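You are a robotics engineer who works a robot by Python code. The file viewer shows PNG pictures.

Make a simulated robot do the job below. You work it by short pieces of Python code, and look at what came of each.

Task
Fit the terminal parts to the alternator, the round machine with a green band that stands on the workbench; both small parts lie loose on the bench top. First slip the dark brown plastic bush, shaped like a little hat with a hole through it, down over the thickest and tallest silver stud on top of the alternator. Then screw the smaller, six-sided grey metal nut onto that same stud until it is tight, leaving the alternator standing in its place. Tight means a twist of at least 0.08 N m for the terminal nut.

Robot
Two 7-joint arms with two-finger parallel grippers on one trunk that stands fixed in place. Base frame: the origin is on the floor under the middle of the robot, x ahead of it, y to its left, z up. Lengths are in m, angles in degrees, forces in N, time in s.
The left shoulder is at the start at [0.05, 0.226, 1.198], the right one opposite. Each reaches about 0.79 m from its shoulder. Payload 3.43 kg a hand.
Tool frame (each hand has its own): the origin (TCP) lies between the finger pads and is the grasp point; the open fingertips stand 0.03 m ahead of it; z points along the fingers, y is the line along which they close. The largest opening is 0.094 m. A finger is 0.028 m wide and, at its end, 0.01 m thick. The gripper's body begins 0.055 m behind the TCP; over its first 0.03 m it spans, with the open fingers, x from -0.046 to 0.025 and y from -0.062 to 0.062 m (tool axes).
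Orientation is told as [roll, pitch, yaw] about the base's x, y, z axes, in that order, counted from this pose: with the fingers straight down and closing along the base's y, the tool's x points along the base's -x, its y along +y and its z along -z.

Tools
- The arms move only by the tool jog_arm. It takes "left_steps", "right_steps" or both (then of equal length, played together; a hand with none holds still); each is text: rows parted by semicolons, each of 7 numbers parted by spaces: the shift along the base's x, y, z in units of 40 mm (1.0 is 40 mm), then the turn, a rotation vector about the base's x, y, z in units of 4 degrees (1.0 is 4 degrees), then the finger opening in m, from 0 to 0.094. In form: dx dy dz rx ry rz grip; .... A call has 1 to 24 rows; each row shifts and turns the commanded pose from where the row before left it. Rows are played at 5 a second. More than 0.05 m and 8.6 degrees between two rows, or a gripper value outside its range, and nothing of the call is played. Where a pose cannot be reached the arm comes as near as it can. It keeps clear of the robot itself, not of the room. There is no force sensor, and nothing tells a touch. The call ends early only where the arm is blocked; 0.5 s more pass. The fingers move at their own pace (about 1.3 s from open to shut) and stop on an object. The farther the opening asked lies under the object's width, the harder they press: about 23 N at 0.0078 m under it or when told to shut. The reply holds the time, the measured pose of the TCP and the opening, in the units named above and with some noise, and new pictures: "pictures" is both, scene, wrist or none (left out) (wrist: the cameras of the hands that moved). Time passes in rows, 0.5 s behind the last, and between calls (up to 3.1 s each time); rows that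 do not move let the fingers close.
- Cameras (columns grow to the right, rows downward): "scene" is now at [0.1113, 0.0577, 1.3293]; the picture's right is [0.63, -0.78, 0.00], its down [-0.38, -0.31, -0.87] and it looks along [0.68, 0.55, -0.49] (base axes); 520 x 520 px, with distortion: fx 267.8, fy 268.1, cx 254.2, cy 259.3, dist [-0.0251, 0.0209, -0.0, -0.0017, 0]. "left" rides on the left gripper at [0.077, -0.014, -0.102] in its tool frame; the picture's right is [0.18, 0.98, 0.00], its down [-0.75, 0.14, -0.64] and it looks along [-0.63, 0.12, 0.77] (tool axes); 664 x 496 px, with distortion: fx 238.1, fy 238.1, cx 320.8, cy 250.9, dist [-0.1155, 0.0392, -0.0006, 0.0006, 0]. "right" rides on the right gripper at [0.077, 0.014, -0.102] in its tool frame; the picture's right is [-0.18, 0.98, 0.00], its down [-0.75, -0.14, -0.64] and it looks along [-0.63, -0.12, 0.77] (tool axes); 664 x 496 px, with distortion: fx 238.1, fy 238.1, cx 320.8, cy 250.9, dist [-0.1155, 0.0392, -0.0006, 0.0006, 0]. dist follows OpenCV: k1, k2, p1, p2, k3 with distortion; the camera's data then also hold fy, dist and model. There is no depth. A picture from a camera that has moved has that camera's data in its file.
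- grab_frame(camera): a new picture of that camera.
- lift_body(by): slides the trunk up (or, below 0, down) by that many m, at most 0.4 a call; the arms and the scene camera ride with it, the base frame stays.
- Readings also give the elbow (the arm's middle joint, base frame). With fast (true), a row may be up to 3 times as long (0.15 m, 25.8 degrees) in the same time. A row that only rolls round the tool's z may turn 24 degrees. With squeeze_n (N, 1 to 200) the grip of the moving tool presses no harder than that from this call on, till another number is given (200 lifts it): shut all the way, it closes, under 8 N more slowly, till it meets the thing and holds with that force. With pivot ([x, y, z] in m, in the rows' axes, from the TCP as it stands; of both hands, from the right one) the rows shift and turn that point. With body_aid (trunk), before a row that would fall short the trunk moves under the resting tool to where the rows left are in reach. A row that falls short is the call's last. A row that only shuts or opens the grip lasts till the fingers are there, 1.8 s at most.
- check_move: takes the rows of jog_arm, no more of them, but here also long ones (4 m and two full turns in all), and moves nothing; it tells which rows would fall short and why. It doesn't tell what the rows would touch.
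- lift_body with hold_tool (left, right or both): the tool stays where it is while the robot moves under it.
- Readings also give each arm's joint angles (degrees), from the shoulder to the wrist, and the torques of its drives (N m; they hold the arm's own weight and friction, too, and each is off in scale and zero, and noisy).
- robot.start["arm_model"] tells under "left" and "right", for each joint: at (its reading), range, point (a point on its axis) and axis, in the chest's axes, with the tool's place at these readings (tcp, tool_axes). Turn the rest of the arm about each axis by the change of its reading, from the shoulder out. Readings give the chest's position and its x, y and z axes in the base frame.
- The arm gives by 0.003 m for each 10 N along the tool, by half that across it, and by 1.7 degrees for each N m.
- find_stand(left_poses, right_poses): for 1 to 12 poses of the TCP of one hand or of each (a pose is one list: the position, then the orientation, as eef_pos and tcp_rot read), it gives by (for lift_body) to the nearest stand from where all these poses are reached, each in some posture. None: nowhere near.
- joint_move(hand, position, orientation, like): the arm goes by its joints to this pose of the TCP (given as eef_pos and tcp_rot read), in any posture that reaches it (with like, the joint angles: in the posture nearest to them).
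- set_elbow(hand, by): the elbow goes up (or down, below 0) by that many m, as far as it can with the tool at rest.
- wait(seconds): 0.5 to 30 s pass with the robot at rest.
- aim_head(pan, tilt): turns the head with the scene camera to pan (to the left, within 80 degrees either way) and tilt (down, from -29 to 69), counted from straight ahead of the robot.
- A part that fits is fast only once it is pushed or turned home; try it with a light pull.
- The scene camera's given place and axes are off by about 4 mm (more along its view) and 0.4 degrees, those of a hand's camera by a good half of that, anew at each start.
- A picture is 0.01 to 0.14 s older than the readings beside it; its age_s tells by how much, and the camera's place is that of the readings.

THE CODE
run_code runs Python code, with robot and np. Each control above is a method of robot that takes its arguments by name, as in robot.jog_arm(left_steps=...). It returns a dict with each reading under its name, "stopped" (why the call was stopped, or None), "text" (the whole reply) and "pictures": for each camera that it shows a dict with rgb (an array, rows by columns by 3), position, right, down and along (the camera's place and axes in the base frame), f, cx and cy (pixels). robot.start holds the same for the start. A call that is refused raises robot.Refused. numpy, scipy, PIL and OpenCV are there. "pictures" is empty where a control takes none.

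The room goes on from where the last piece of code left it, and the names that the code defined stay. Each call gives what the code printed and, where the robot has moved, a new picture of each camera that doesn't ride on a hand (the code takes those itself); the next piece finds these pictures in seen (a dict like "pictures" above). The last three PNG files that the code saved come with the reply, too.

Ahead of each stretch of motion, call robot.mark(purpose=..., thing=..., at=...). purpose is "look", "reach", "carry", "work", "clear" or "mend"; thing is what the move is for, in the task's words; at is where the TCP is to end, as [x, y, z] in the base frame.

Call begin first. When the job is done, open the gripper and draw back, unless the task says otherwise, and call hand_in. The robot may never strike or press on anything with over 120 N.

Request:
begin()

```text
The code runs in /workdir/runs/start0.
t: 0.0
left_eef_pos: [0.2792, 0.3003, 1.2966]
left_tcp_rot: [0.0, 0.0, -0.1]
left_width: 0.0939
left_joint angles: [4.7, 127.2, 34.1, 109.8, -39.6, 106.1, -142.3]
left_joint torques: [3.31, 4.89, 4.29, -3.16, 0.06, 0.01, 0.01]
left_elbow: [0.0498, 0.463, 1.3912]
right_eef_pos: [0.4098, 0.007, 1.2733]
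right_tcp_rot: [0.0, -0.1, 0.0]
right_width: 0.0941
right_joint angles: [122.0, 8.0, -82.9, 72.8, -61.7, 108.9, -108.3]
right_joint torques: [13.72, 3.82, 4.33, -2.76, -0.1, 0.04, 0.04]
right_elbow: [0.3062, -0.2475, 1.3572]
trunk travel left (down, up): [-0.225, 0.042]
chest position: [-0.0004, -0.001, 1.1969]
chest axes: [[1.0, 0.0, 0.0], [0.0, 1.0, 0.0], [0.0, 0.0, 1.0]]
head pan, tilt: [39.0, 29.6]
at 0 s; pictures: scene
```

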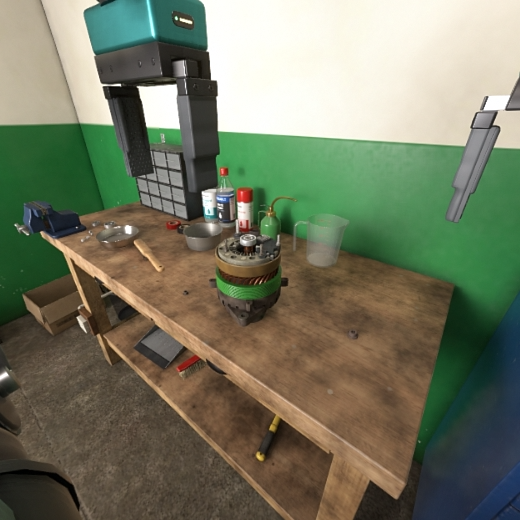

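```python
from PIL import Image
import cv2, json
print(robot.start.keys())
print(robot.start['arm_model'])
P={}
for c in ['scene','left','right']:
    r=robot.grab_frame(camera=c)
    p=r['pictures'][c]
    P[c]=p
    print(c,{k:v for k,v in p.items() if k!='rgb'})
    im=Image.fromarray(p['rgb'])
    im=im.resize((im.width*2,im.height*2),Image.LANCZOS)
    im.save(c+'.png')
print(r['text'])
```

```text
dict_keys(['stopped', 'text', 't', 'left_eef_pos', 'left_tcp_rot', 'left_width', 'left_joint angles', 'left_joint torques', 'left_elbow', 'right_eef_pos', 'right_tcp_rot', 'right_width', 'right_joint angles', 'right_joint torques', 'right_elbow', 'trunk travel left (down, up)', 'chest position', 'chest axes', 'head pan, tilt', 'pictures', 'arm_model'])
{'left': {'at': [4.66, 127.24, 34.06, 109.78, -39.6, 106.07, -142.26], 'range': [[-66.0, 170.0], [-23.0, 147.0], [-147.0, 147.0], [2.0, 144.0], [-164.0, 164.0], [-115.0, 115.0], [-172.0, 172.0]], 'point': [[0.05, 0.1612, 0.0], [0.05, 0.2256, 0.0], [0.0455, 0.2982, 0.055], [0.0509, 0.4607, 0.1935], [0.1267, 0.418, 0.2344], [0.2786, 0.3004, 0.2898], [0.2786, 0.3004, 0.2348]], 'axis': [[0.0, -1.0, 0.0], [0.9967, 0.0, 0.0812], [0.0491, -0.7961, -0.6031], [0.6118, 0.5013, -0.6119], [-0.7595, 0.5884, -0.2774], [0.6123, 0.7907, 0.0006], [-0.0008, -0.0002, 1.0]], 'slides': [False, False, False, False, False, False, False], 'tcp': [0.2787, 0.3005, 0.0998], 'tool_axes': [[-1.0, 0.0002, -0.0008], [0.0002, 1.0, 0.0002], [0.0008, 0.0002, -1.0]]}, 'right': {'at': [121.97, 7.97, -82.87, 72.81, -61.7, 108.92, -108.32], 'range': [[-66.0, 170.0], [-23.0, 147.0], [-147.0, 147.0], [2.0, 144.0], [-164.0, 164.0], [-115.0, 115.0], [-172.0, 172.0]], 'point': [[0.05, -0.1612, 0.0], [0.05, -0.2256, 0.0], [0.1266, -0.2383, 0.0478], [0.3063, -0.2481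, 0.1629], [0.35, -0.1721, 0.2024], [0.4093, 0.0074, 0.2674], [0.4093, 0.0075, 0.2124]], 'axis': [[0.0, -1.0, 0.0], [0.5295, 0.0, -0.8483], [0.8402, -0.1386, 0.5243], [-0.5399, -0.1229, 0.8327], [0.297, 0.8978, 0.3251], [-0.9494, 0.3141, 0.0], [0.0003, 0.0009, -1.0]], 'slides': [False, False, False, False, False, False, False], 'tcp': [0.4094, 0.0076, 0.0774], 'tool_axes': [[-1.0, -0.0003, -0.0003], [-0.0003, 1.0, 0.0009], [0.0003, 0.0009, -1.0]]}}
scene {'position': array([0.1113, 0.0577, 1.3293]), 'right': array([ 0.6287, -0.7776,  0.    ]), 'down': array([-0.3839, -0.3104, -0.8697]), 'along': array([ 0.6763,  0.5468, -0.4936]), 'f': 267.8, 'cx': 254.2, 'cy': 259.3, 'fy': 268.1, 'dist': array([-0.0251,  0.0209, -0.    , -0.0017,  0.    ]), 'model': 'radial', 'age_s': 0.029}
left {'position': array([0.2023, 0.2849, 1.3994]), 'right': array([-0.1836,  0.983 ,  0.0015]), 'down': array([0.753 , 0.1396, 0.6431]), 'along': array([ 0.632 ,  0.1192, -0.7658]), 'f': 238.1, 'cx': 320.8, 'cy': 250.9, 'fy': 238.1, 'dist': array([-0.1155,  0.0392, -0.0006,  0.0006,  0.    ]), 'model': 'radial', 'age_s': 0.046}
right {'position': array([0.333 , 0.0217, 1.3769]), 'right': array([1.828e-01, 9.832e-01, 9.000e-04]), 'down': array([ 0.7534, -0.1406,  0.6424]), 'along': array([ 0.6317, -0.1168, -0.7664]), 'f': 238.1, 'cx': 320.8, 'cy': 250.9, 'fy': 238.1, 'dist': array([-0.1155,  0.0392, -0.0006,  0.0006,  0.    ]), 'model': 'radial', 'age_s': 0.018}
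taken
at 0 s; pictures: scene.png, left.png, right.png
```

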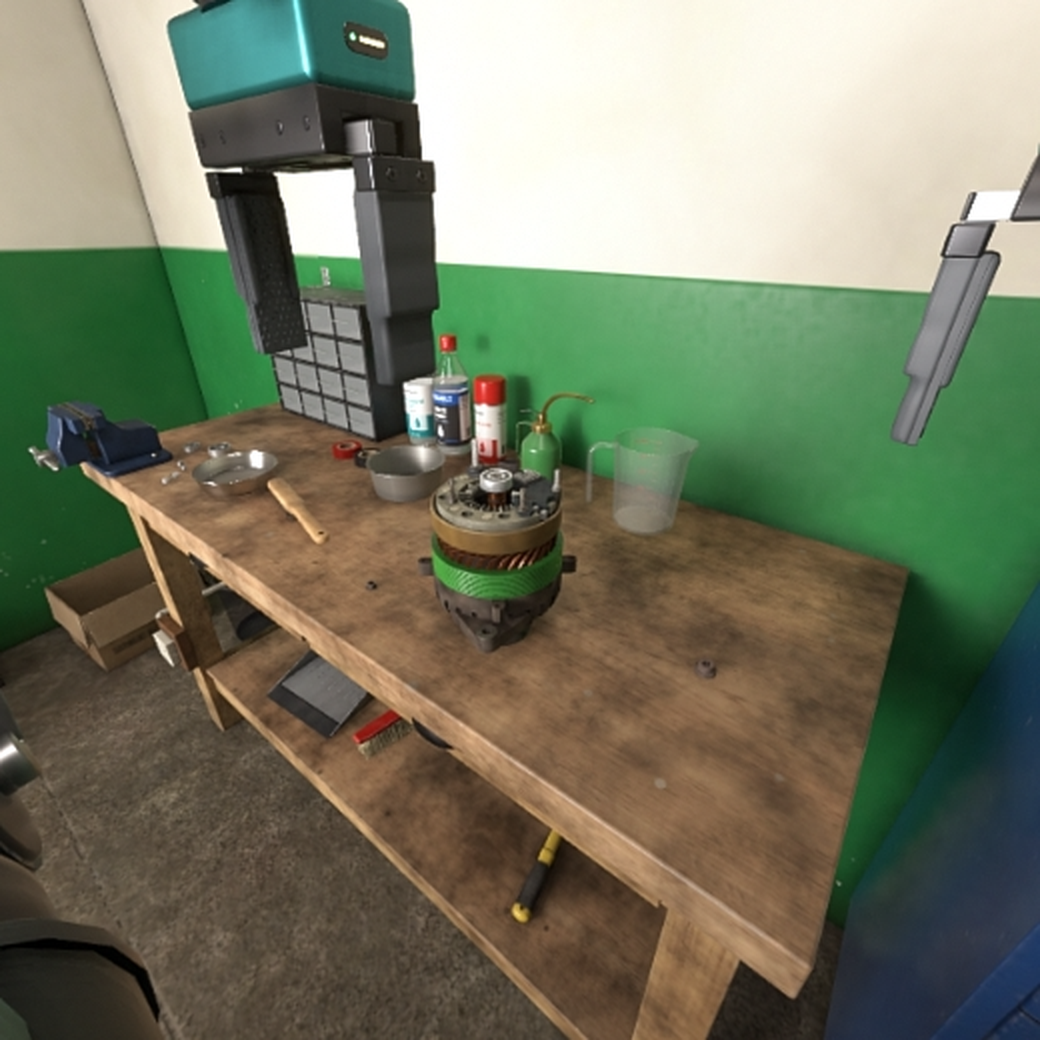

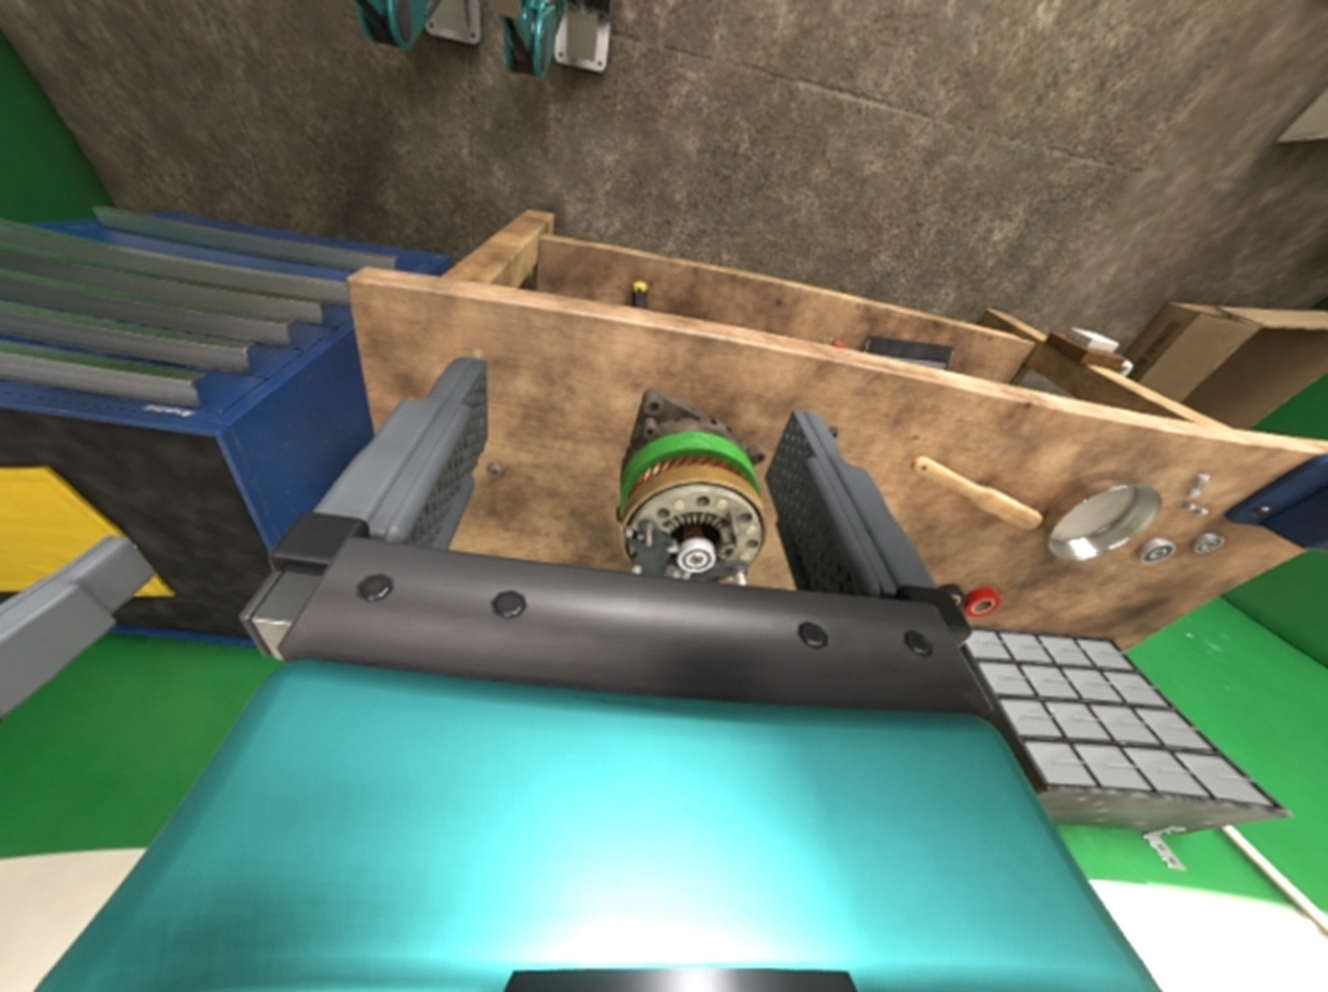

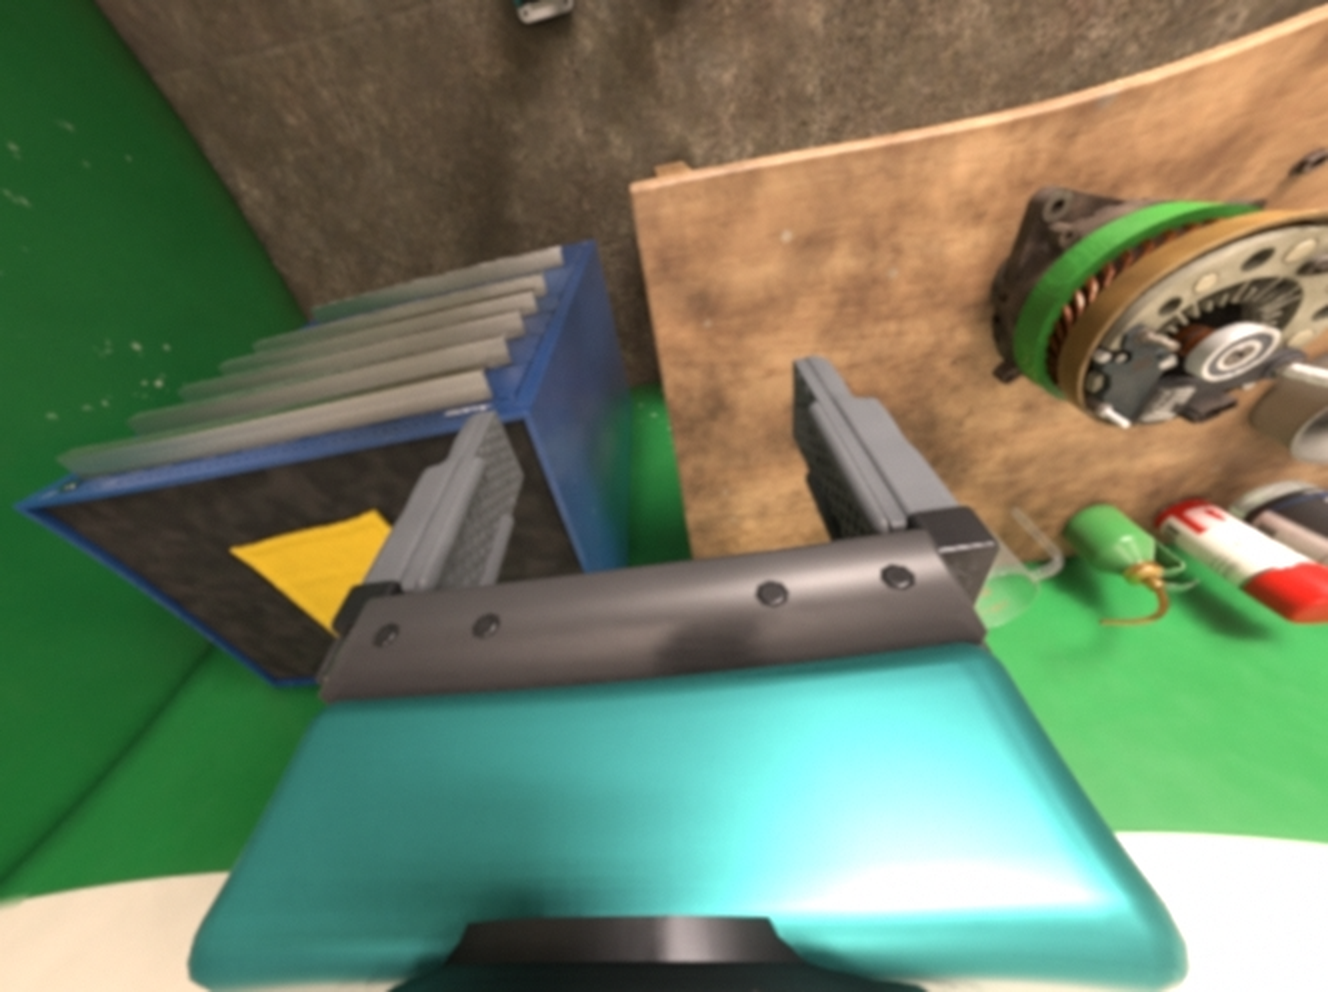

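```python
from scipy.spatial.transform import Rotation as Rot
from scipy.optimize import least_squares
def grab(c,n=6):
    ps=[robot.grab_frame(camera=c)['pictures'][c] for i in range(n)]
    p=dict(ps[0])
    p['rgb']=np.mean([q['rgb'].astype(float) for q in ps],0)
    for k in ['position','right','down','along']:
        p[k]=np.mean([q[k] for q in ps],0)
    return p
def Kd(p):
    return np.array([[p['f'],0,p['cx']],[0,p.get('fy',p['f']),p['cy']],[0,0,1.]]),np.array(p['dist'],float)
def Rc(p):
    R=np.array([p['right'],p['down'],p['along']],float)
    u,s,vt=np.linalg.svd(R); return u@vt
def ray(p,uv):
    K,d=Kd(p)
    xy=cv2.undistortPointsIter(np.array([[uv]],float),K,d,None,None,(3,100,1e-10))[0,0]
    v=Rc(p).T@np.array([xy[0],xy[1],1.]); return v/np.linalg.norm(v)
def proj(p,X):
    X=np.atleast_2d(np.array(X,float)); K,d=Kd(p)
    Xc=(X-p['position'])@Rc(p).T
    uv=cv2.projectPoints(Xc,np.zeros(3),np.zeros(3),K,d)[0][:,0]
    return uv if len(uv)>1 else uv[0]
def tri(obs):
    A=np.zeros((3,3));b=np.zeros(3)
    for p,uv in obs:
        v=ray(p,uv);M=np.eye(3)-np.outer(v,v);A+=M;b+=M@p['position']
    X=np.linalg.solve(A,b)
    return X,[np.round(proj(p,X)-uv,2) for p,uv in obs]
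def onz(p,uv,z):
    v=ray(p,uv);return p['position']+v*(z-p['position'][2])/v[2]
def crop(p,cx,cy,h,name=None,S=1000,gamma=1.0,marks=None,grid=True):
    # crop centred on (cx,cy) half-size h ; ticks give the source pixel coords
    k=S/(2*h)
    M=np.array([[k,0,S/2-k*cx],[0,k,S/2-k*cy]])
    a=np.clip(p['rgb'],0,255).astype(np.float32)
    im=cv2.warpAffine(a,M,(S,S),flags=cv2.INTER_CUBIC)
    im=(np.clip(im/255,0,1)**gamma*255).astype(np.uint8).copy()
    if grid:
        st=5 if h<=30 else (10 if h<=80 else 20)
        for u in range(int(np.ceil((cx-h)/st))*st,int(cx+h)+1,st):
            x=int(round(S/2+k*(u-cx)));cv2.line(im,(x,0),(x,10),(255,255,0),1);cv2.putText(im,str(u),(x-14,24),0,0.42,(255,255,0),1)
        for v in range(int(np.ceil((cy-h)/st))*st,int(cy+h)+1,st):
            y=int(round(S/2+k*(v-cy)));cv2.line(im,(0,y),(10,y),(255,255,0),1);cv2.putText(im,str(v),(12,y+4),0,0.42,(255,255,0),1)
    if marks is not None:
        for m in np.atleast_2d(marks):
            x=int(round(S/2+k*(m[0]-cx)));y=int(round(S/2+k*(m[1]-cy)))
            cv2.circle(im,(x,y),2,(255,0,255),-1)
    if name: Image.fromarray(im).save(name)
    return im
P0={c:grab(c,8) for c in ['scene','left','right']}
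crop(P0['scene'],248,255,50,'a.png')
crop(P0['left'],346,265,50,'b.png')
crop(P0['right'],600,170,64,'c.png')
```

```text
at 0 s; pictures: a.png, b.png, c.png
```

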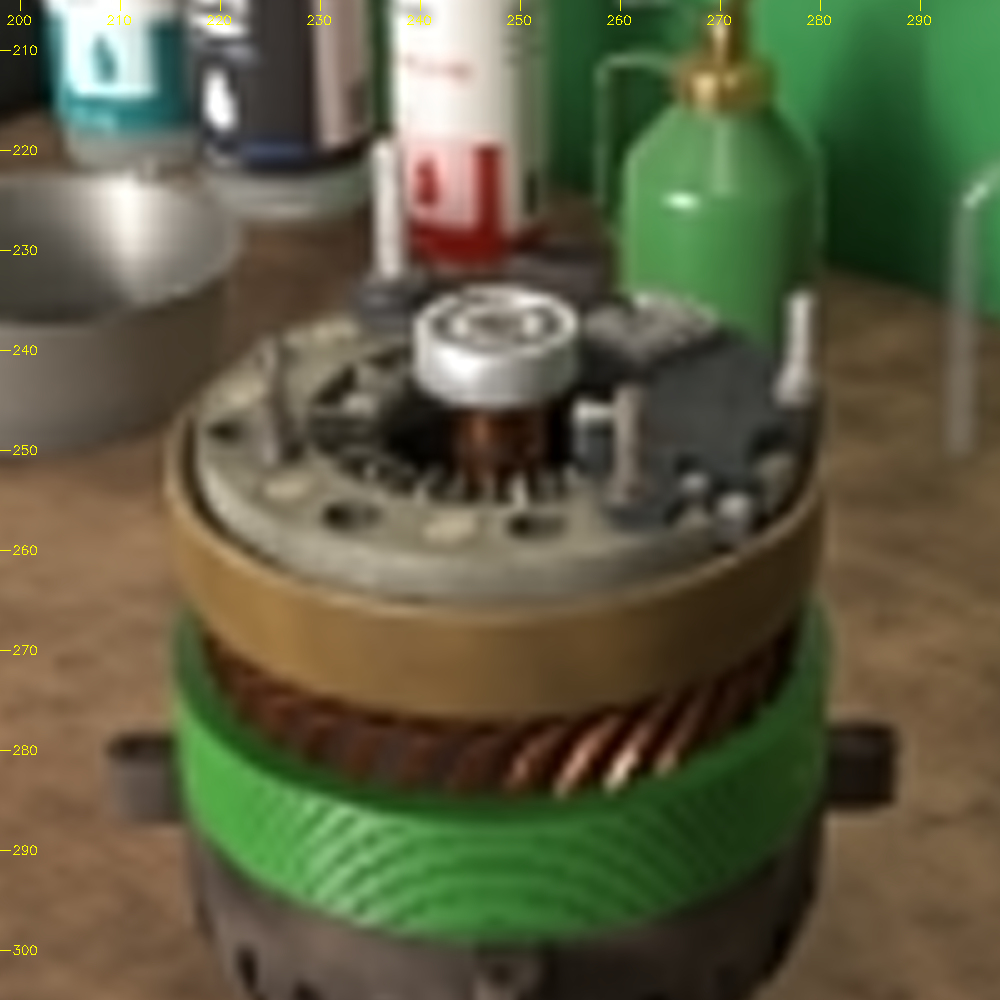

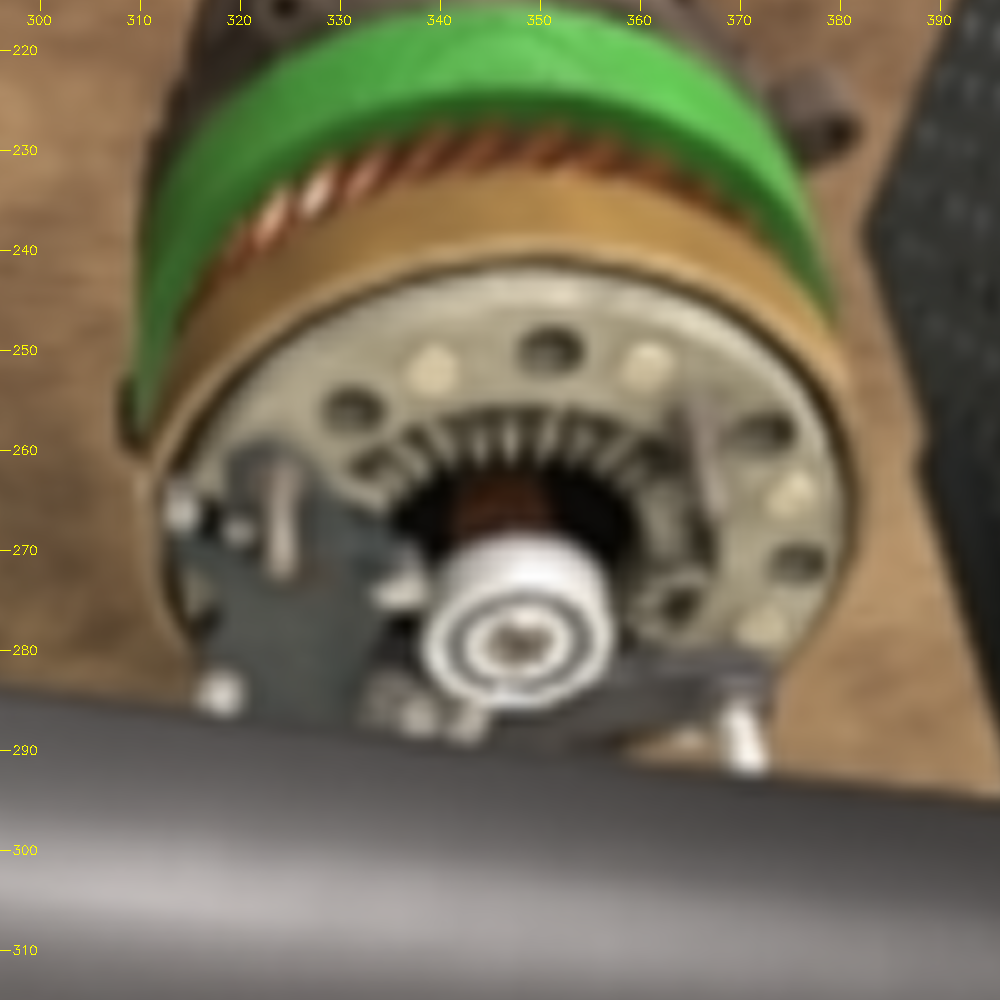

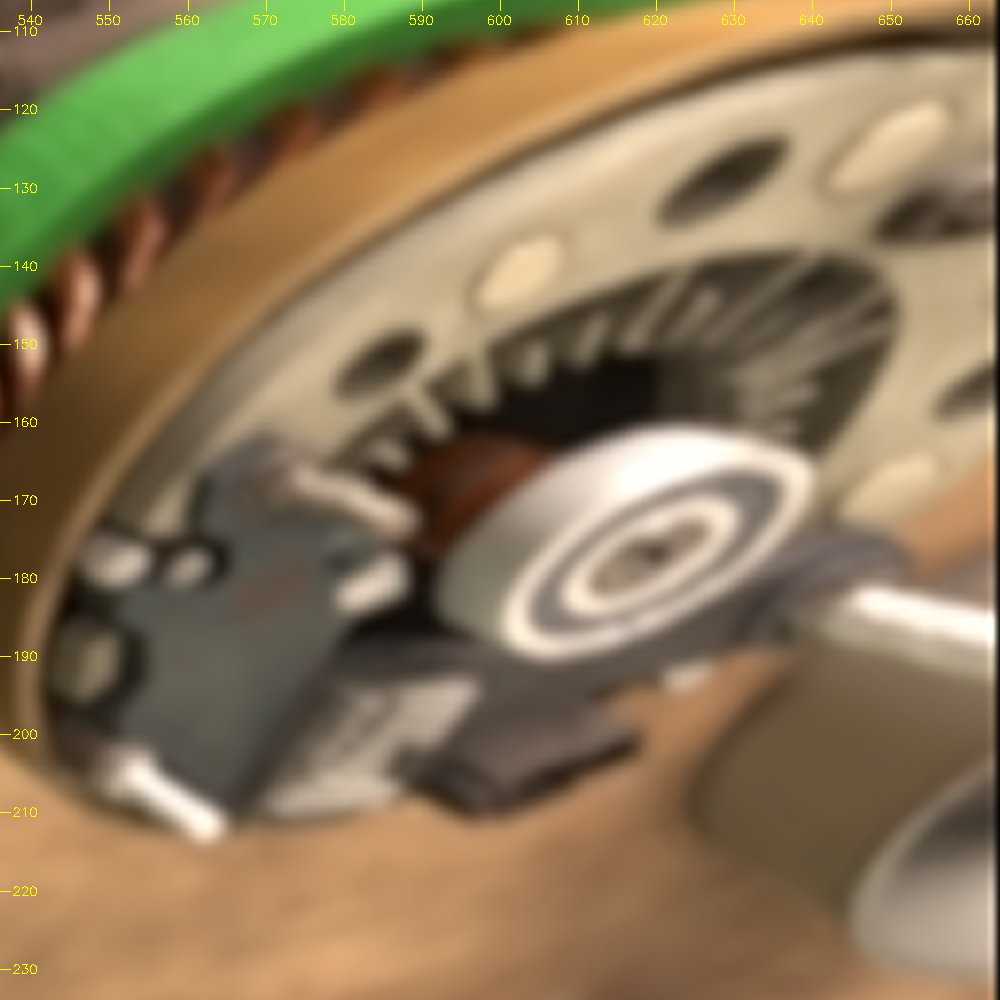

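```python
S,L,Rr=P0['scene'],P0['left'],P0['right']
print('bearing',tri([(S,(247.7,237.3)),(L,(347.6,279.3)),(Rr,(619.6,177))]))
print('stud base',tri([(S,(237.2,233.2)),(L,(369.4,285.2)),(Rr,(640,183.5))]))
print('stud2 top',tri([(S,(260.8,243.8)),(L,(324.4,271.8)),(Rr,(587.5,172))]))
print('stud3 top',tri([(S,(278.2,234.6)),(Rr,(562.5,212))]))
a=crop(S,353,334,15,S=500);b=crop(L,248,234,15,S=500);c=crop(S,185.5,292.5,15,S=500);d=crop(Rr,649,82,15,S=500)
Image.fromarray(np.vstack([np.hstack([a,b]),np.hstack([c,d])])).save('a.png')
crop(L,416,216,15,'b.png',S=500)
```

```text
bearing (array([0.51959099, 0.39992993, 1.08392577]), [array([ 2.18, -0.73]), array([ 1.51, -1.28]), array([ 1.56, -0.95])])
stud base (array([0.54758856, 0.45599913, 1.06670461]), [array([ 2.23, -0.07]), array([ 1.38, -0.81]), array([ 3.24, -1.13])])
stud2 top (array([0.50105913, 0.35018303, 1.09007545]), [array([ 2.1 , -0.51]), array([ 1.26, -1.62]), array([ 2.09, -0.24])])
stud3 top (array([0.56876753, 0.35767649, 1.08191546]), [array([0.42, 0.6 ]), array([1.43, 0.23])])
at 0 s; pictures: a.png, b.png
```

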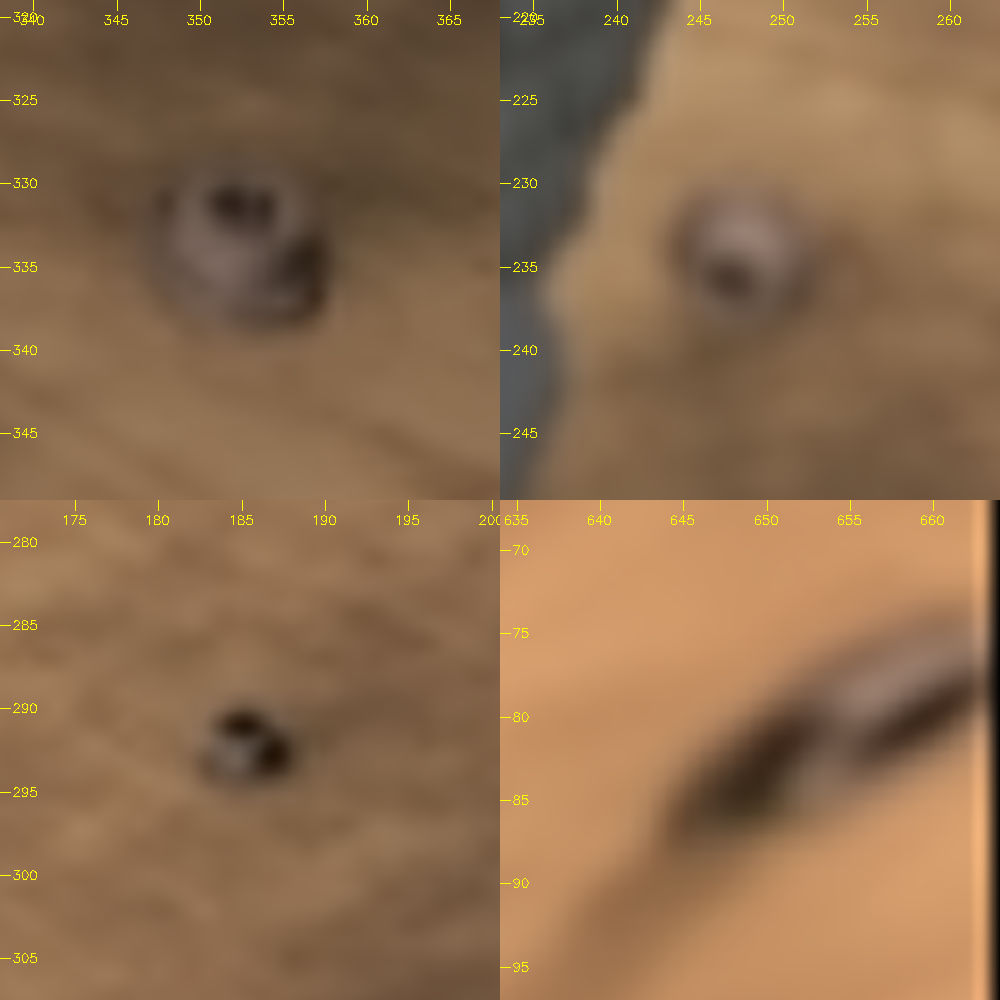

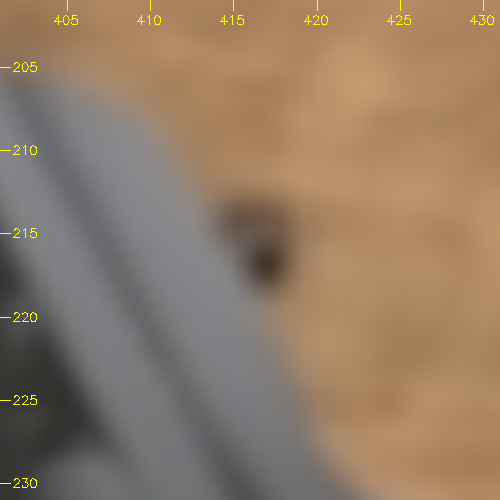

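```python
print('bush top',tri([(S,(352.6,331.2)),(L,(247,235.7))]))
print('nut top',tri([(S,(185.2,291)),(L,(416.9,216.7))]))
print('nut top',tri([(S,(185.2,291)),(L,(416.9,216.7)),(Rr,(659,80.5))]))
a=crop(S,330,392,15,S=500);b=crop(L,239,177,15,S=500);c=crop(Rr,393,118,15,S=500);d=crop(Rr,320,94,15,S=500)
Image.fromarray(np.vstack([np.hstack([a,b]),np.hstack([c,d])])).save('a.png')
```

```text
bush top (array([0.60145446, 0.16232516, 0.89077701]), [array([ 1.31, -1.09]), array([ 0.81, -1.2 ])])
nut top (array([0.46601551, 0.58822178, 0.88346066]), [array([ 1.36, -0.66]), array([ 1.04, -1.28])])
nut top (array([0.47020817, 0.59275726, 0.87860812]), [array([ 1.73, -0.55]), array([ 1.35, -0.61]), array([ 0.4 , -1.39])])
at 0 s; pictures: a.png
```

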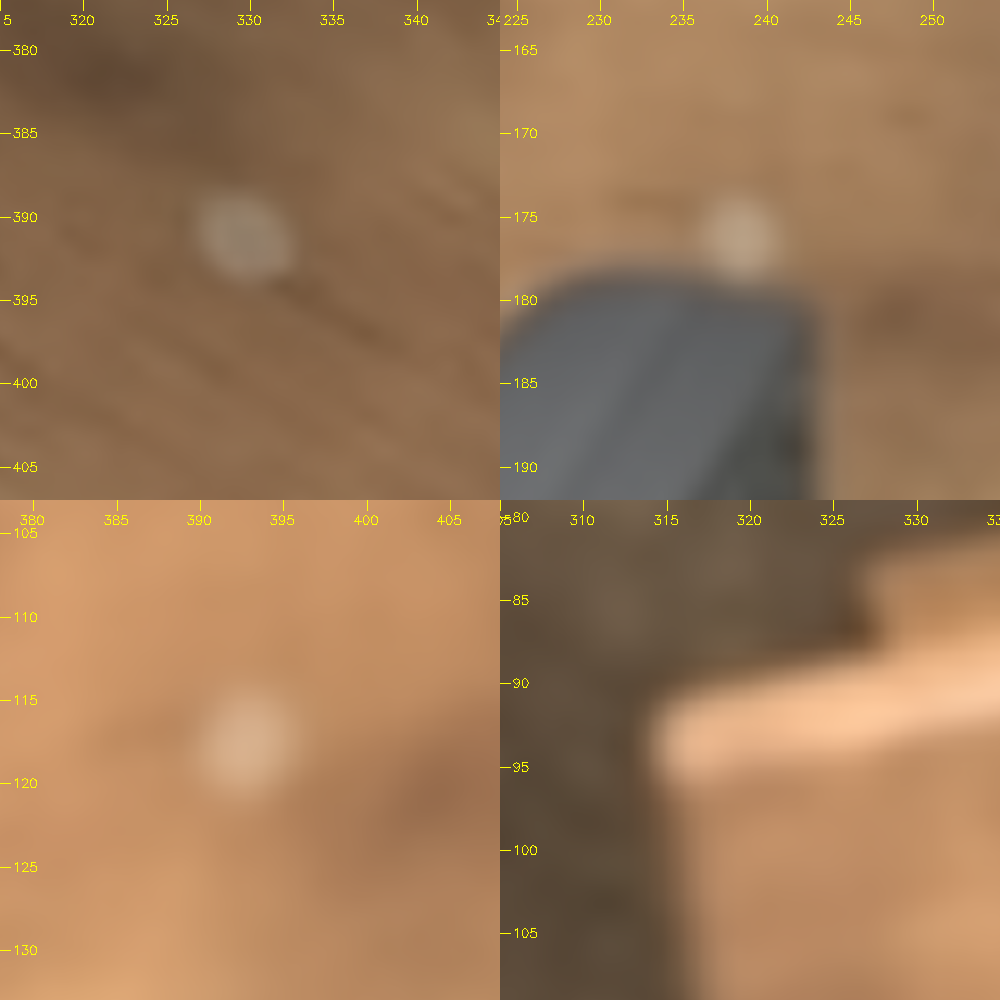

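```python
print('spot',tri([(S,(329.7,391.2)),(L,(238.4,176.3)),(Rr,(392.8,117.8))]))
for i in range(4):
    r=robot.grab_frame(camera='left'); p=r['pictures']['left']; print(p['position'],p['along'],list(r.keys()))
obs0={'bearing':{'scene':(247.7,237.3),'left':(347.6,279.3),'right':(619.6,177)},
'studbase':{'scene':(237.2,233.2),'left':(369.4,285.2),'right':(640,183.5)},
'stud2':{'scene':(260.8,243.8),'left':(324.4,271.8),'right':(587.5,172)},
'stud3':{'scene':(278.2,234.6),'right':(562.5,212)},
'bush':{'scene':(352.6,331.2),'left':(247,235.7)},
'nut':{'scene':(185.2,291),'left':(416.9,216.7),'right':(659,80.5)},
'spot':{'scene':(329.7,391.2),'left':(238.4,176.3),'right':(392.8,117.8)},
'h1':{'scene':(251.8,257.4),'left':(331.3,256),'right':(584.5,152.6)},
'h2':{'scene':(233.2,256.6),'left':(351,250),'right':(628.6,129)},
'd1':{'scene':(243.2,257.7),'left':(339.2,252.1),'right':(602.8,140.8)},
'd2':{'scene':(226.8,253.6),'left':(360.8,251.8),'right':(650,124.6)}}
def adj(p,d):
    q=dict(p);R=Rc(p);q['position']=p['position']+R.T@d[:3]
    R2=Rot.from_rotvec(d[3:]).as_matrix().T@R
    q['right'],q['down'],q['along']=R2;return q
cams=['scene','left','right'];names=list(obs0)
X0=np.array([tri([(P0[c],uv) for c,uv in obs0[n].items()])[0] for n in names])
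def res(x):
    r=[]
    q={c:adj(P0[c],x[6*i:6*i+6]) for i,c in enumerate(cams)}
    for j,n in enumerate(names):
        for c,uv in obs0[n].items(): r+=list((proj(q[c],x[18+3*j:21+3*j])-uv)/0.4)
    for i,c in enumerate(cams):
        s=1 if c=='scene' else 0.55
        r+=list(x[6*i:6*i+3]/(0.003*s))+list(x[6*i+3:6*i+6]/np.radians(0.3*s))
    return np.array(r)
o=least_squares(res,np.r_[np.zeros(18),X0.ravel()],x_scale=1e-3)
print(o.cost,np.round(o.x[:18].reshape(3,6)*1000,2))
XX=dict(zip(names,o.x[18:].reshape(-1,3)))
for n in names: print(n,XX[n].round(4))
S2=adj(S,o.x[:6])
for z in [1.09,1.095,1.1,1.105,1.11]: print(z,proj(S2,[*XX['studbase'][:2],z]))
print(robot.check_move(left_steps="%f %f %f 0 0 0 0.04"%tuple((np.array([0.6,0.162,0.915])-robot.start['left_eef_pos'])/0.04))['text'])
```

```text
spot (array([0.44161402, 0.14082979, 0.87835442]), [array([ 1.76, -2.1 ]), array([ 1.24, -1.68]), array([-0.63, -0.22])])
[0.2023 0.2849 1.3994] [ 0.632   0.1192 -0.7658] ['stopped', 'text', 'taken', 'pictures']
[0.2023 0.2849 1.3994] [ 0.632   0.1192 -0.7658] ['stopped', 'text', 'taken', 'pictures']
[0.2023 0.2849 1.3994] [ 0.632   0.1192 -0.7658] ['stopped', 'text', 'taken', 'pictures']
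[0.2023 0.2849 1.3994] [ 0.632   0.1192 -0.7658] ['stopped', 'text', 'taken', 'pictures']
11.044197118465245 [[ 4.06 -1.26  4.51  0.34  2.54  1.97]
 [ 1.1  -1.71  0.22  1.3   1.05  3.45]
 [-0.85  0.77 -1.45 -1.06  0.26 -2.83]]
bearing [0.5196 0.3985 1.0845]
studbase [0.5484 0.4547 1.0663]
stud2 [0.5013 0.349  1.0899]
stud3 [0.5624 0.3481 1.0889]
bush [0.6025 0.1618 0.8897]
nut [0.4699 0.5896 0.8816]
spot [0.4421 0.1406 0.8779]
h1 [0.4862 0.36   1.062 ]
h2 [0.4658 0.3929 1.0619]
d1 [0.4738 0.3725 1.0628]
d2 [0.4667 0.4119 1.0616]
1.09 [237.20412943 224.4890382 ]
1.095 [237.13588141 222.48436535]
1.1 [237.06709022 220.46407005]
1.105 [236.99774936 218.42798352]
1.11 [236.92785216 216.37593445]
left hand would fall short: row 1 (row 1: joint 1, 2 at its end (1 is at the shoulder); short by 0.139 m and 0.0 degrees; another posture of the arm reaches the last pose; with body_aid the robot looks for a place from which the rows are in reach)
at 0 s; pictures: scene
```

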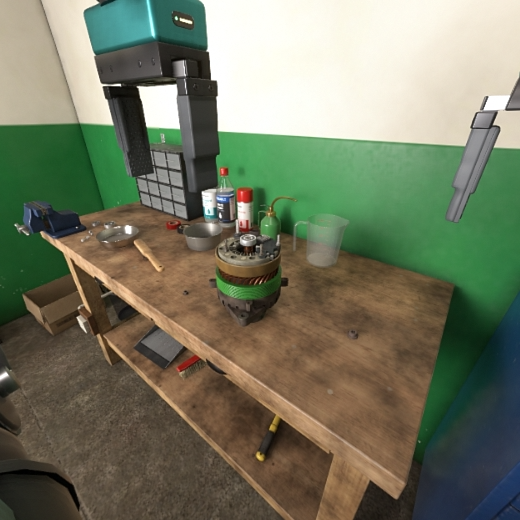

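```python
AM=robot.start['arm_model']['left']; CH=np.array(robot.start['chest position'])
def fk(q,AM=AM,ch=None):
    ch=CH if ch is None else ch
    R=np.eye(3);t=np.zeros(3);pts=[]
    for i in range(7):
        a=np.array(AM['axis'][i]);a=a/np.linalg.norm(a);p=np.array(AM['point'][i])
        pts.append(R@p+t+ch)
        Ri=Rot.from_rotvec(a*np.radians(q[i]-AM['at'][i])).as_matrix()
        t=t+R@(p-Ri@p);R=R@Ri
    return R@np.array(AM['tcp'])+t+ch,R@np.array(AM['tool_axes']).T,np.array(pts)
R00=np.diag([-1.,1,-1])
def Rtool(rpy): return Rot.from_euler('xyz',rpy,degrees=True).as_matrix()@R00
lo,hi=np.array(AM['range']).T
def ik(pos,rpy,q0,w=1e-4):
    Rt=Rtool(rpy)
    def f(q):
        p,R,_=fk(q);return np.r_[(p-pos)*10,Rot.from_matrix(R@Rt.T).as_rotvec()*2,w*np.radians(q-q0)]
    o=least_squares(f,np.clip(q0,lo+1,hi-1),bounds=(lo,hi));return o.x,np.abs(o.fun[:6]).max()
q0=np.array(AM['at'])
rng=np.random.default_rng(0)
for nm,pos in [('bush',[0.6025,0.162,0.915]),('stud',[0.548,0.455,1.11]),('nut',[0.47,0.59,0.91])]:
    print(nm)
    sol=[]
    for k in range(14):
        q,e=ik(np.array(pos),[0,0,0],rng.uniform(lo,hi))
        if e<1e-3: sol.append(q)
    for q in sorted(sol,key=lambda q:q[2]): print(q.round(0),fk(q)[2][3].round(3))
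print(robot.find_stand(left_poses=[[0.6025,0.162,0.915,0,0,0],[0.548,0.455,1.15,0,0,0],[0.47,0.59,0.91,0,0,0]])['text'])
```

```text
bush
[  98.    9. -140.   47.  133.  -63.   24.] [0.351 0.258 1.224]
[  82.   17.  -94.   47.  -92.   80. -149.] [0.343 0.293 1.154]
[  78.   17.  -84.   47. -100.   84. -150.] [0.341 0.293 1.138]
[ 66.  12. -52.  47.  51. -96.  25.] [0.33  0.272 1.088]
[  66.   12.  -51.   47. -130.   96. -155.] [0.329 0.271 1.086]
[ 65.  11. -47.  47.  46. -97.  24.] [0.328 0.266 1.081]
[  62.    8.  -37.   47.   36. -100.   20.] [0.325 0.253 1.069]
[  97.  -23.  137.   47. -128.  -65.  -13.] [0.334 0.119 1.219]
[ 100.  -20.  147.   47. -138.  -62.   -9.] [0.338 0.132 1.23 ]
stud
[  84.   44.  -47.   50.   60. -115.   -3.] [0.278 0.425 1.185]
[  84.   44.  -47.   50.   60. -115.   -3.] [0.278 0.425 1.185]
[-54. 143.  24.  50. -41.  81. 172.] [0.26  0.401 1.329]
[-66. 133.  62.  50. 109. -93.  -0.] [0.255 0.434 1.278]
[ 90.   3.  63.  50. 109. 110. 131.] [0.352 0.257 1.204]
[111.   2. 112.  50.  60.  88. 133.] [0.335 0.252 1.301]
[119.   7. 132.  50.  38.  81. 140.] [0.317 0.274 1.333]
[124.  12. 147.  50.  21.  77. 146.] [0.303 0.299 1.349]
nut
[ 79.  63. -94.  46.  96. -77. -17.] [0.202 0.486 1.166]
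[ 79.  63. -93.  46.  95. -77. -17.] [0.202 0.486 1.165]
[ 70.  63. -77.  46. -93.  81. 163.] [0.199 0.486 1.148]
[ 82.  18.  99.  46. -89. -80. -65.] [0.329 0.336 1.152]
[ 82.  18.  99.  46.  91.  80. 115.] [0.329 0.337 1.153]
[ 88.  19. 111.  46.  77.  74. 116.] [0.33  0.343 1.178]
[ 99.  27. 139.  46.  43.  62. 123.] [0.313 0.374 1.225]
[102.  30. 147.  46.  31.  59. 127.] [0.304 0.387 1.235]
by: 0.0
at 0 s; pictures: scene
```

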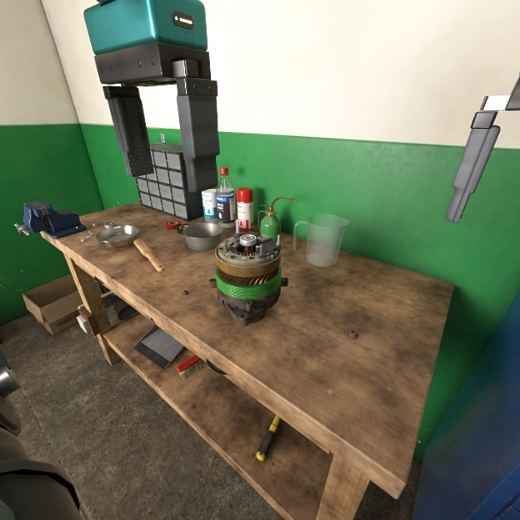

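```python
def tilt(R): return np.degrees(np.arccos(-R[2,2]))
for pos,rpy in [([0.58,0.17,1.05],[0,0,0]),([0.5,0.25,1.2],[0,0,20])]:
  for j3 in [-90,-115]:
    qg=np.array([100,30,j3,60,-80,85,-150.])
    q,e=ik(np.array(pos),rpy,qg)
    print(pos,q.round(0),e)
    for s in np.linspace(0,1,9):
        p,R,pts=fk(q0+(q-q0)*s);print('  ',p.round(3),round(tilt(R)),pts[3].round(2),pts[5].round(2))
```

```text
[0.58, 0.17, 1.05] [  98.   24.  -96.   61.  -82.   91. -143.] 1.139258409832422e-09
   [0.278 0.3   1.297] 0 [0.05 0.46 1.39] [0.28 0.3  1.49]
   [0.299 0.372 1.279] 15 [0.03 0.5  1.33] [0.28 0.42 1.46]
   [0.327 0.421 1.232] 27 [0.04 0.52 1.26] [0.3 0.5 1.4]
   [0.369 0.43  1.169] 36 [0.07 0.53 1.2 ] [0.34 0.54 1.32]
   [0.421 0.399 1.109] 40 [0.13 0.52 1.16] [0.41 0.52 1.25]
   [0.472 0.337 1.064] 40 [0.19 0.49 1.14] [0.48 0.46 1.21]
   [0.512 0.265 1.039] 32 [0.25 0.45 1.15] [0.53 0.37 1.2 ]
   [0.546 0.206 1.032] 19 [0.3  0.39 1.18] [0.57 0.26 1.21]
code7:2: RuntimeWarning: invalid value encountered in arccos
  def tilt(R): return np.degrees(np.arccos(-R[2,2]))
Traceback (most recent call last):
  File "code7", line 9, in <module>
    p,R,pts=fk(q0+(q-q0)*s);print('  ',p.round(3),round(tilt(R)),pts[3].round(2),pts[5].round(2))
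                                                  ~~~~~^^^^^^^^^
ValueError: cannot convert float NaN to integer
at 0 s; pictures: none, as the robot has not moved
```

```python
def tilt(R): return np.degrees(np.arccos(np.clip(-R[2,2],-1,1)))
for pos,rpy in [([0.5,0.25,1.2],[0,0,10]),([0.48,0.23,1.18],[0,0,20]),([0.45,0.22,1.17],[0,0,20])]:
  for j3 in [-115]:
    qg=np.array([120,30,j3,70,-70,95,-150.])
    q,e=ik(np.array(pos),rpy,qg)
    print(pos,q.round(0),e)
    for s in np.linspace(0,1,9):
        p,R,pts=fk(q0+(q-q0)*s);print('  ',p.round(3),round(tilt(R)),pts[3].round(2),pts[5].round(2))
```

```text
[0.5, 0.25, 1.2] [ 127.   39. -113.   78.  -63.   98. -135.] 2.123532460984734e-09
   [0.278 0.3   1.297] 0 [0.05 0.46 1.39] [0.28 0.3  1.49]
   [0.283 0.364 1.285] 14 [0.02 0.49 1.33] [0.27 0.41 1.47]
   [0.298 0.403 1.251] 26 [0.02 0.52 1.27] [0.27 0.48 1.42]
   [0.33  0.408 1.21 ] 36 [0.05 0.53 1.22] [0.31 0.52 1.36]
   [0.373 0.38  1.178] 40 [0.1  0.52 1.19] [0.36 0.5  1.32]
   [0.416 0.332 1.161] 39 [0.16 0.51 1.19] [0.42 0.45 1.31]
   [0.45  0.283 1.158] 32 [0.21 0.48 1.22] [0.47 0.38 1.32]
   [0.477 0.251 1.168] 18 [0.25 0.44 1.27] [0.5  0.31 1.35]
   [0.5  0.25 1.2 ] 0 [0.25 0.4  1.34] [0.5  0.25 1.39]
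[0.48, 0.23, 1.18] [ 128.   40. -115.   86.  -62.   94. -119.] 3.400704717826386e-09
   [0.278 0.3   1.297] 0 [0.05 0.46 1.39] [0.28 0.3  1.49]
   [0.282 0.36  1.282] 13 [0.02 0.49 1.33] [0.27 0.4  1.47]
   [0.296 0.394 1.247] 26 [0.02 0.52 1.27] [0.27 0.47 1.42]
   [0.327 0.394 1.207] 35 [0.05 0.53 1.22] [0.31 0.5  1.36]
   [0.367 0.363 1.177] 40 [0.1  0.53 1.19] [0.36 0.48 1.32]
   [0.405 0.312 1.16 ] 38 [0.16 0.51 1.19] [0.41 0.43 1.31]
   [0.435 0.261 1.155] 31 [0.21 0.48 1.22] [0.46 0.36 1.32]
   [0.458 0.229 1.159] 18 [0.24 0.45 1.28] [0.48 0.28 1.34]
   [0.48 0.23 1.18] 0 [0.25 0.41 1.34] [0.48 0.23 1.37]
[0.45, 0.22, 1.17] [ 128.   44. -112.   95.  -63.   93. -113.] 4.975677092566855e-09
   [0.278 0.3   1.297] 0 [0.05 0.46 1.39] [0.28 0.3  1.49]
   [0.279 0.357 1.28 ] 12 [0.02 0.49 1.34] [0.26 0.39 1.47]
   [0.291 0.388 1.246] 23 [0.02 0.52 1.28] [0.27 0.46 1.42]
   [0.318 0.386 1.209] 32 [0.04 0.53 1.23] [0.3  0.48 1.37]
   [0.353 0.355 1.179] 37 [0.09 0.53 1.2 ] [0.34 0.47 1.33]
   [0.387 0.307 1.163] 36 [0.14 0.51 1.19] [0.39 0.42 1.32]
   [0.412 0.257 1.157] 29 [0.2  0.49 1.22] [0.43 0.35 1.32]
   [0.431 0.223 1.158] 17 [0.23 0.46 1.27] [0.45 0.27 1.34]
   [0.45 0.22 1.17] 0 [0.24 0.42 1.33] [0.45 0.22 1.36]
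at 0 s; pictures: none, as the robot has not moved
```

```python
pos=np.array([0.49,0.23,1.19])
q,e=ik(pos,[0,0,0],np.array([125,38,-112,80,-63,95,-140.]));print(q.round(0))
robot.mark(purpose="reach",thing="dark brown plastic bush",at=[0.6025,0.162,0.912])
r=robot.joint_move(hand="left",position=list(pos),orientation=[0,0,0],like=[float(x) for x in q])
print(r['text'])
V=[]  # views of the left camera with the readings
def view(r,n=6):
    p=grab('left',n);p['tcp']=np.array(r['left_eef_pos']);p['rpy']=np.array(r['left_tcp_rot']);p['w']=r['left_width'];V.append(p);return p
P0['left'].update(tcp=np.array(robot.start['left_eef_pos']),rpy=np.array(robot.start['left_tcp_rot']),w=0.094);V.append(P0['left'])
def full(p,name='left.png'):
    im=Image.fromarray(np.clip(p['rgb'],0,255).astype(np.uint8));im.resize((im.width*2,im.height*2),Image.LANCZOS).save(name)
p=view(r);full(p)
uv=proj(p,[0.548,0.455,1.085]);print(uv);crop(p,*uv,40,'a.png')
```

```text
[ 127.   39. -112.   82.  -63.   96. -141.]
t: 4.8
left_eef_pos: [0.4896, 0.2302, 1.1894]
left_tcp_rot: [0.2, 0.3, -0.1]
left_width: 0.0939
left_joint angles: [123.8, 39.5, -107.6, 82.1, -65.2, 98.5, -139.6]
left_joint torques: [10.26, -1.58, 6.59, -1.92, -0.01, 0.11, 0.06]
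left_elbow: [0.2594, 0.4053, 1.3312]
right_eef_pos: [0.4099, 0.007, 1.2732]
right_tcp_rot: [0.0, -0.1, 0.0]
right_width: 0.0941
right_joint angles: [122.0, 7.9, -82.8, 72.6, -61.7, 109.1, -108.4]
right_joint torques: [13.01, 4.34, 4.29, -2.7, -0.04, 0.07, 0.04]
right_elbow: [0.3062, -0.2475, 1.3572]
trunk travel left (down, up): [-0.225, 0.042]
chest position: [0.0014, 0.0005, 1.1973]
chest axes: [[1.0, 0.0, -0.0002], [0.0, 1.0, 0.0001], [0.0002, -0.0001, 1.0]]
head pan, tilt: [39.0, 29.6]
[496.19933257 252.66078681]
at 5 s; pictures: scene, left.png, a.png
```

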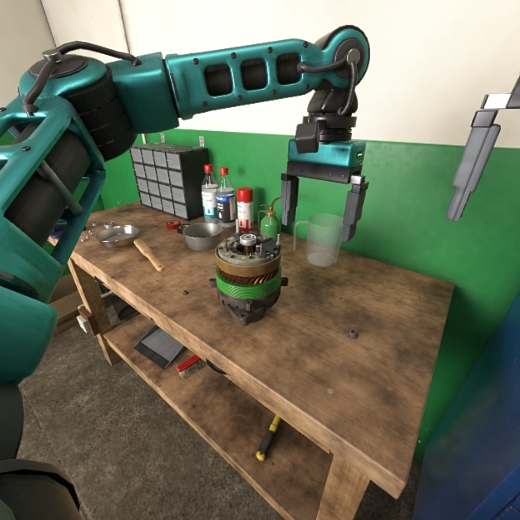

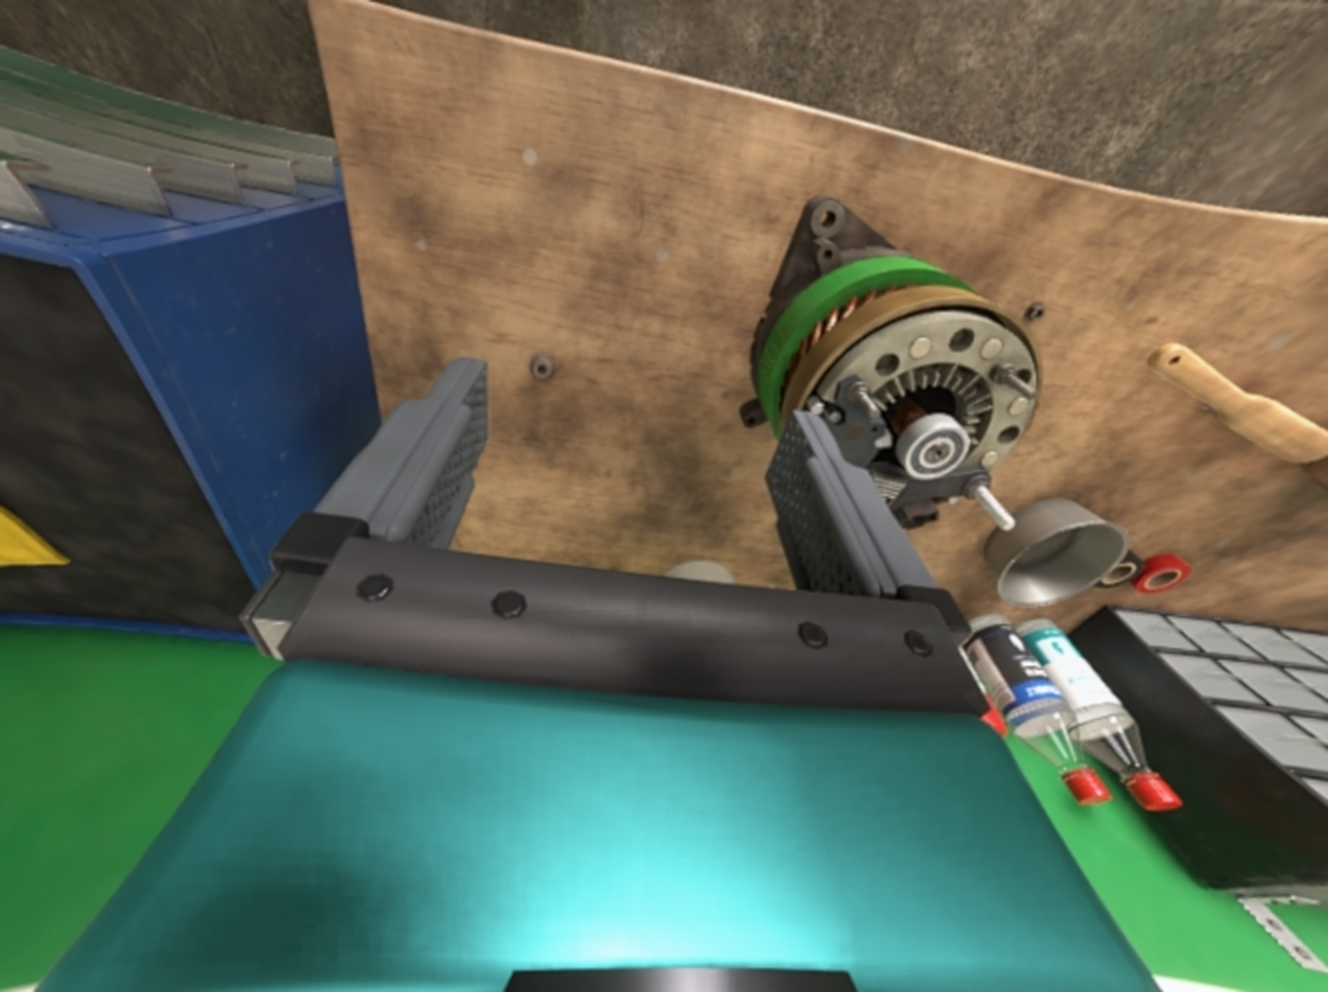

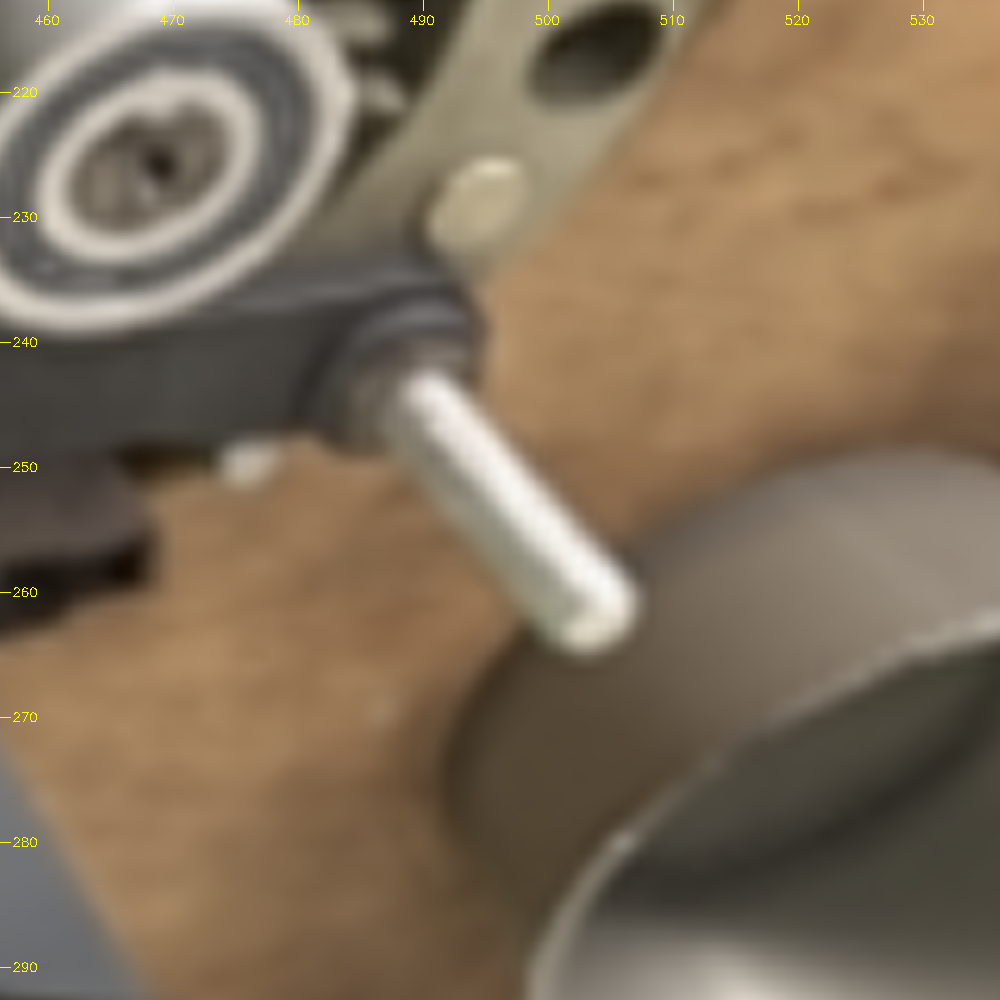

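```python
p=V[1]
a=crop(p,271,183,15,S=500);b=crop(p,517,156,15,S=500);c=crop(p,265,78,15,S=500);d=crop(p,432,198,15,S=500)
Image.fromarray(np.vstack([np.hstack([a,b]),np.hstack([c,d])])).save('a.png')
crop(p,465,205,70,'b.png')
print(p['position'],p['right'],p['down'],p['along'])
```

```text
[0.4142 0.2143 1.2919] [-0.1828  0.9832  0.0026] [0.756  0.1389 0.6397] [ 0.6286  0.1188 -0.7687]
at 5 s; pictures: a.png, b.png
```

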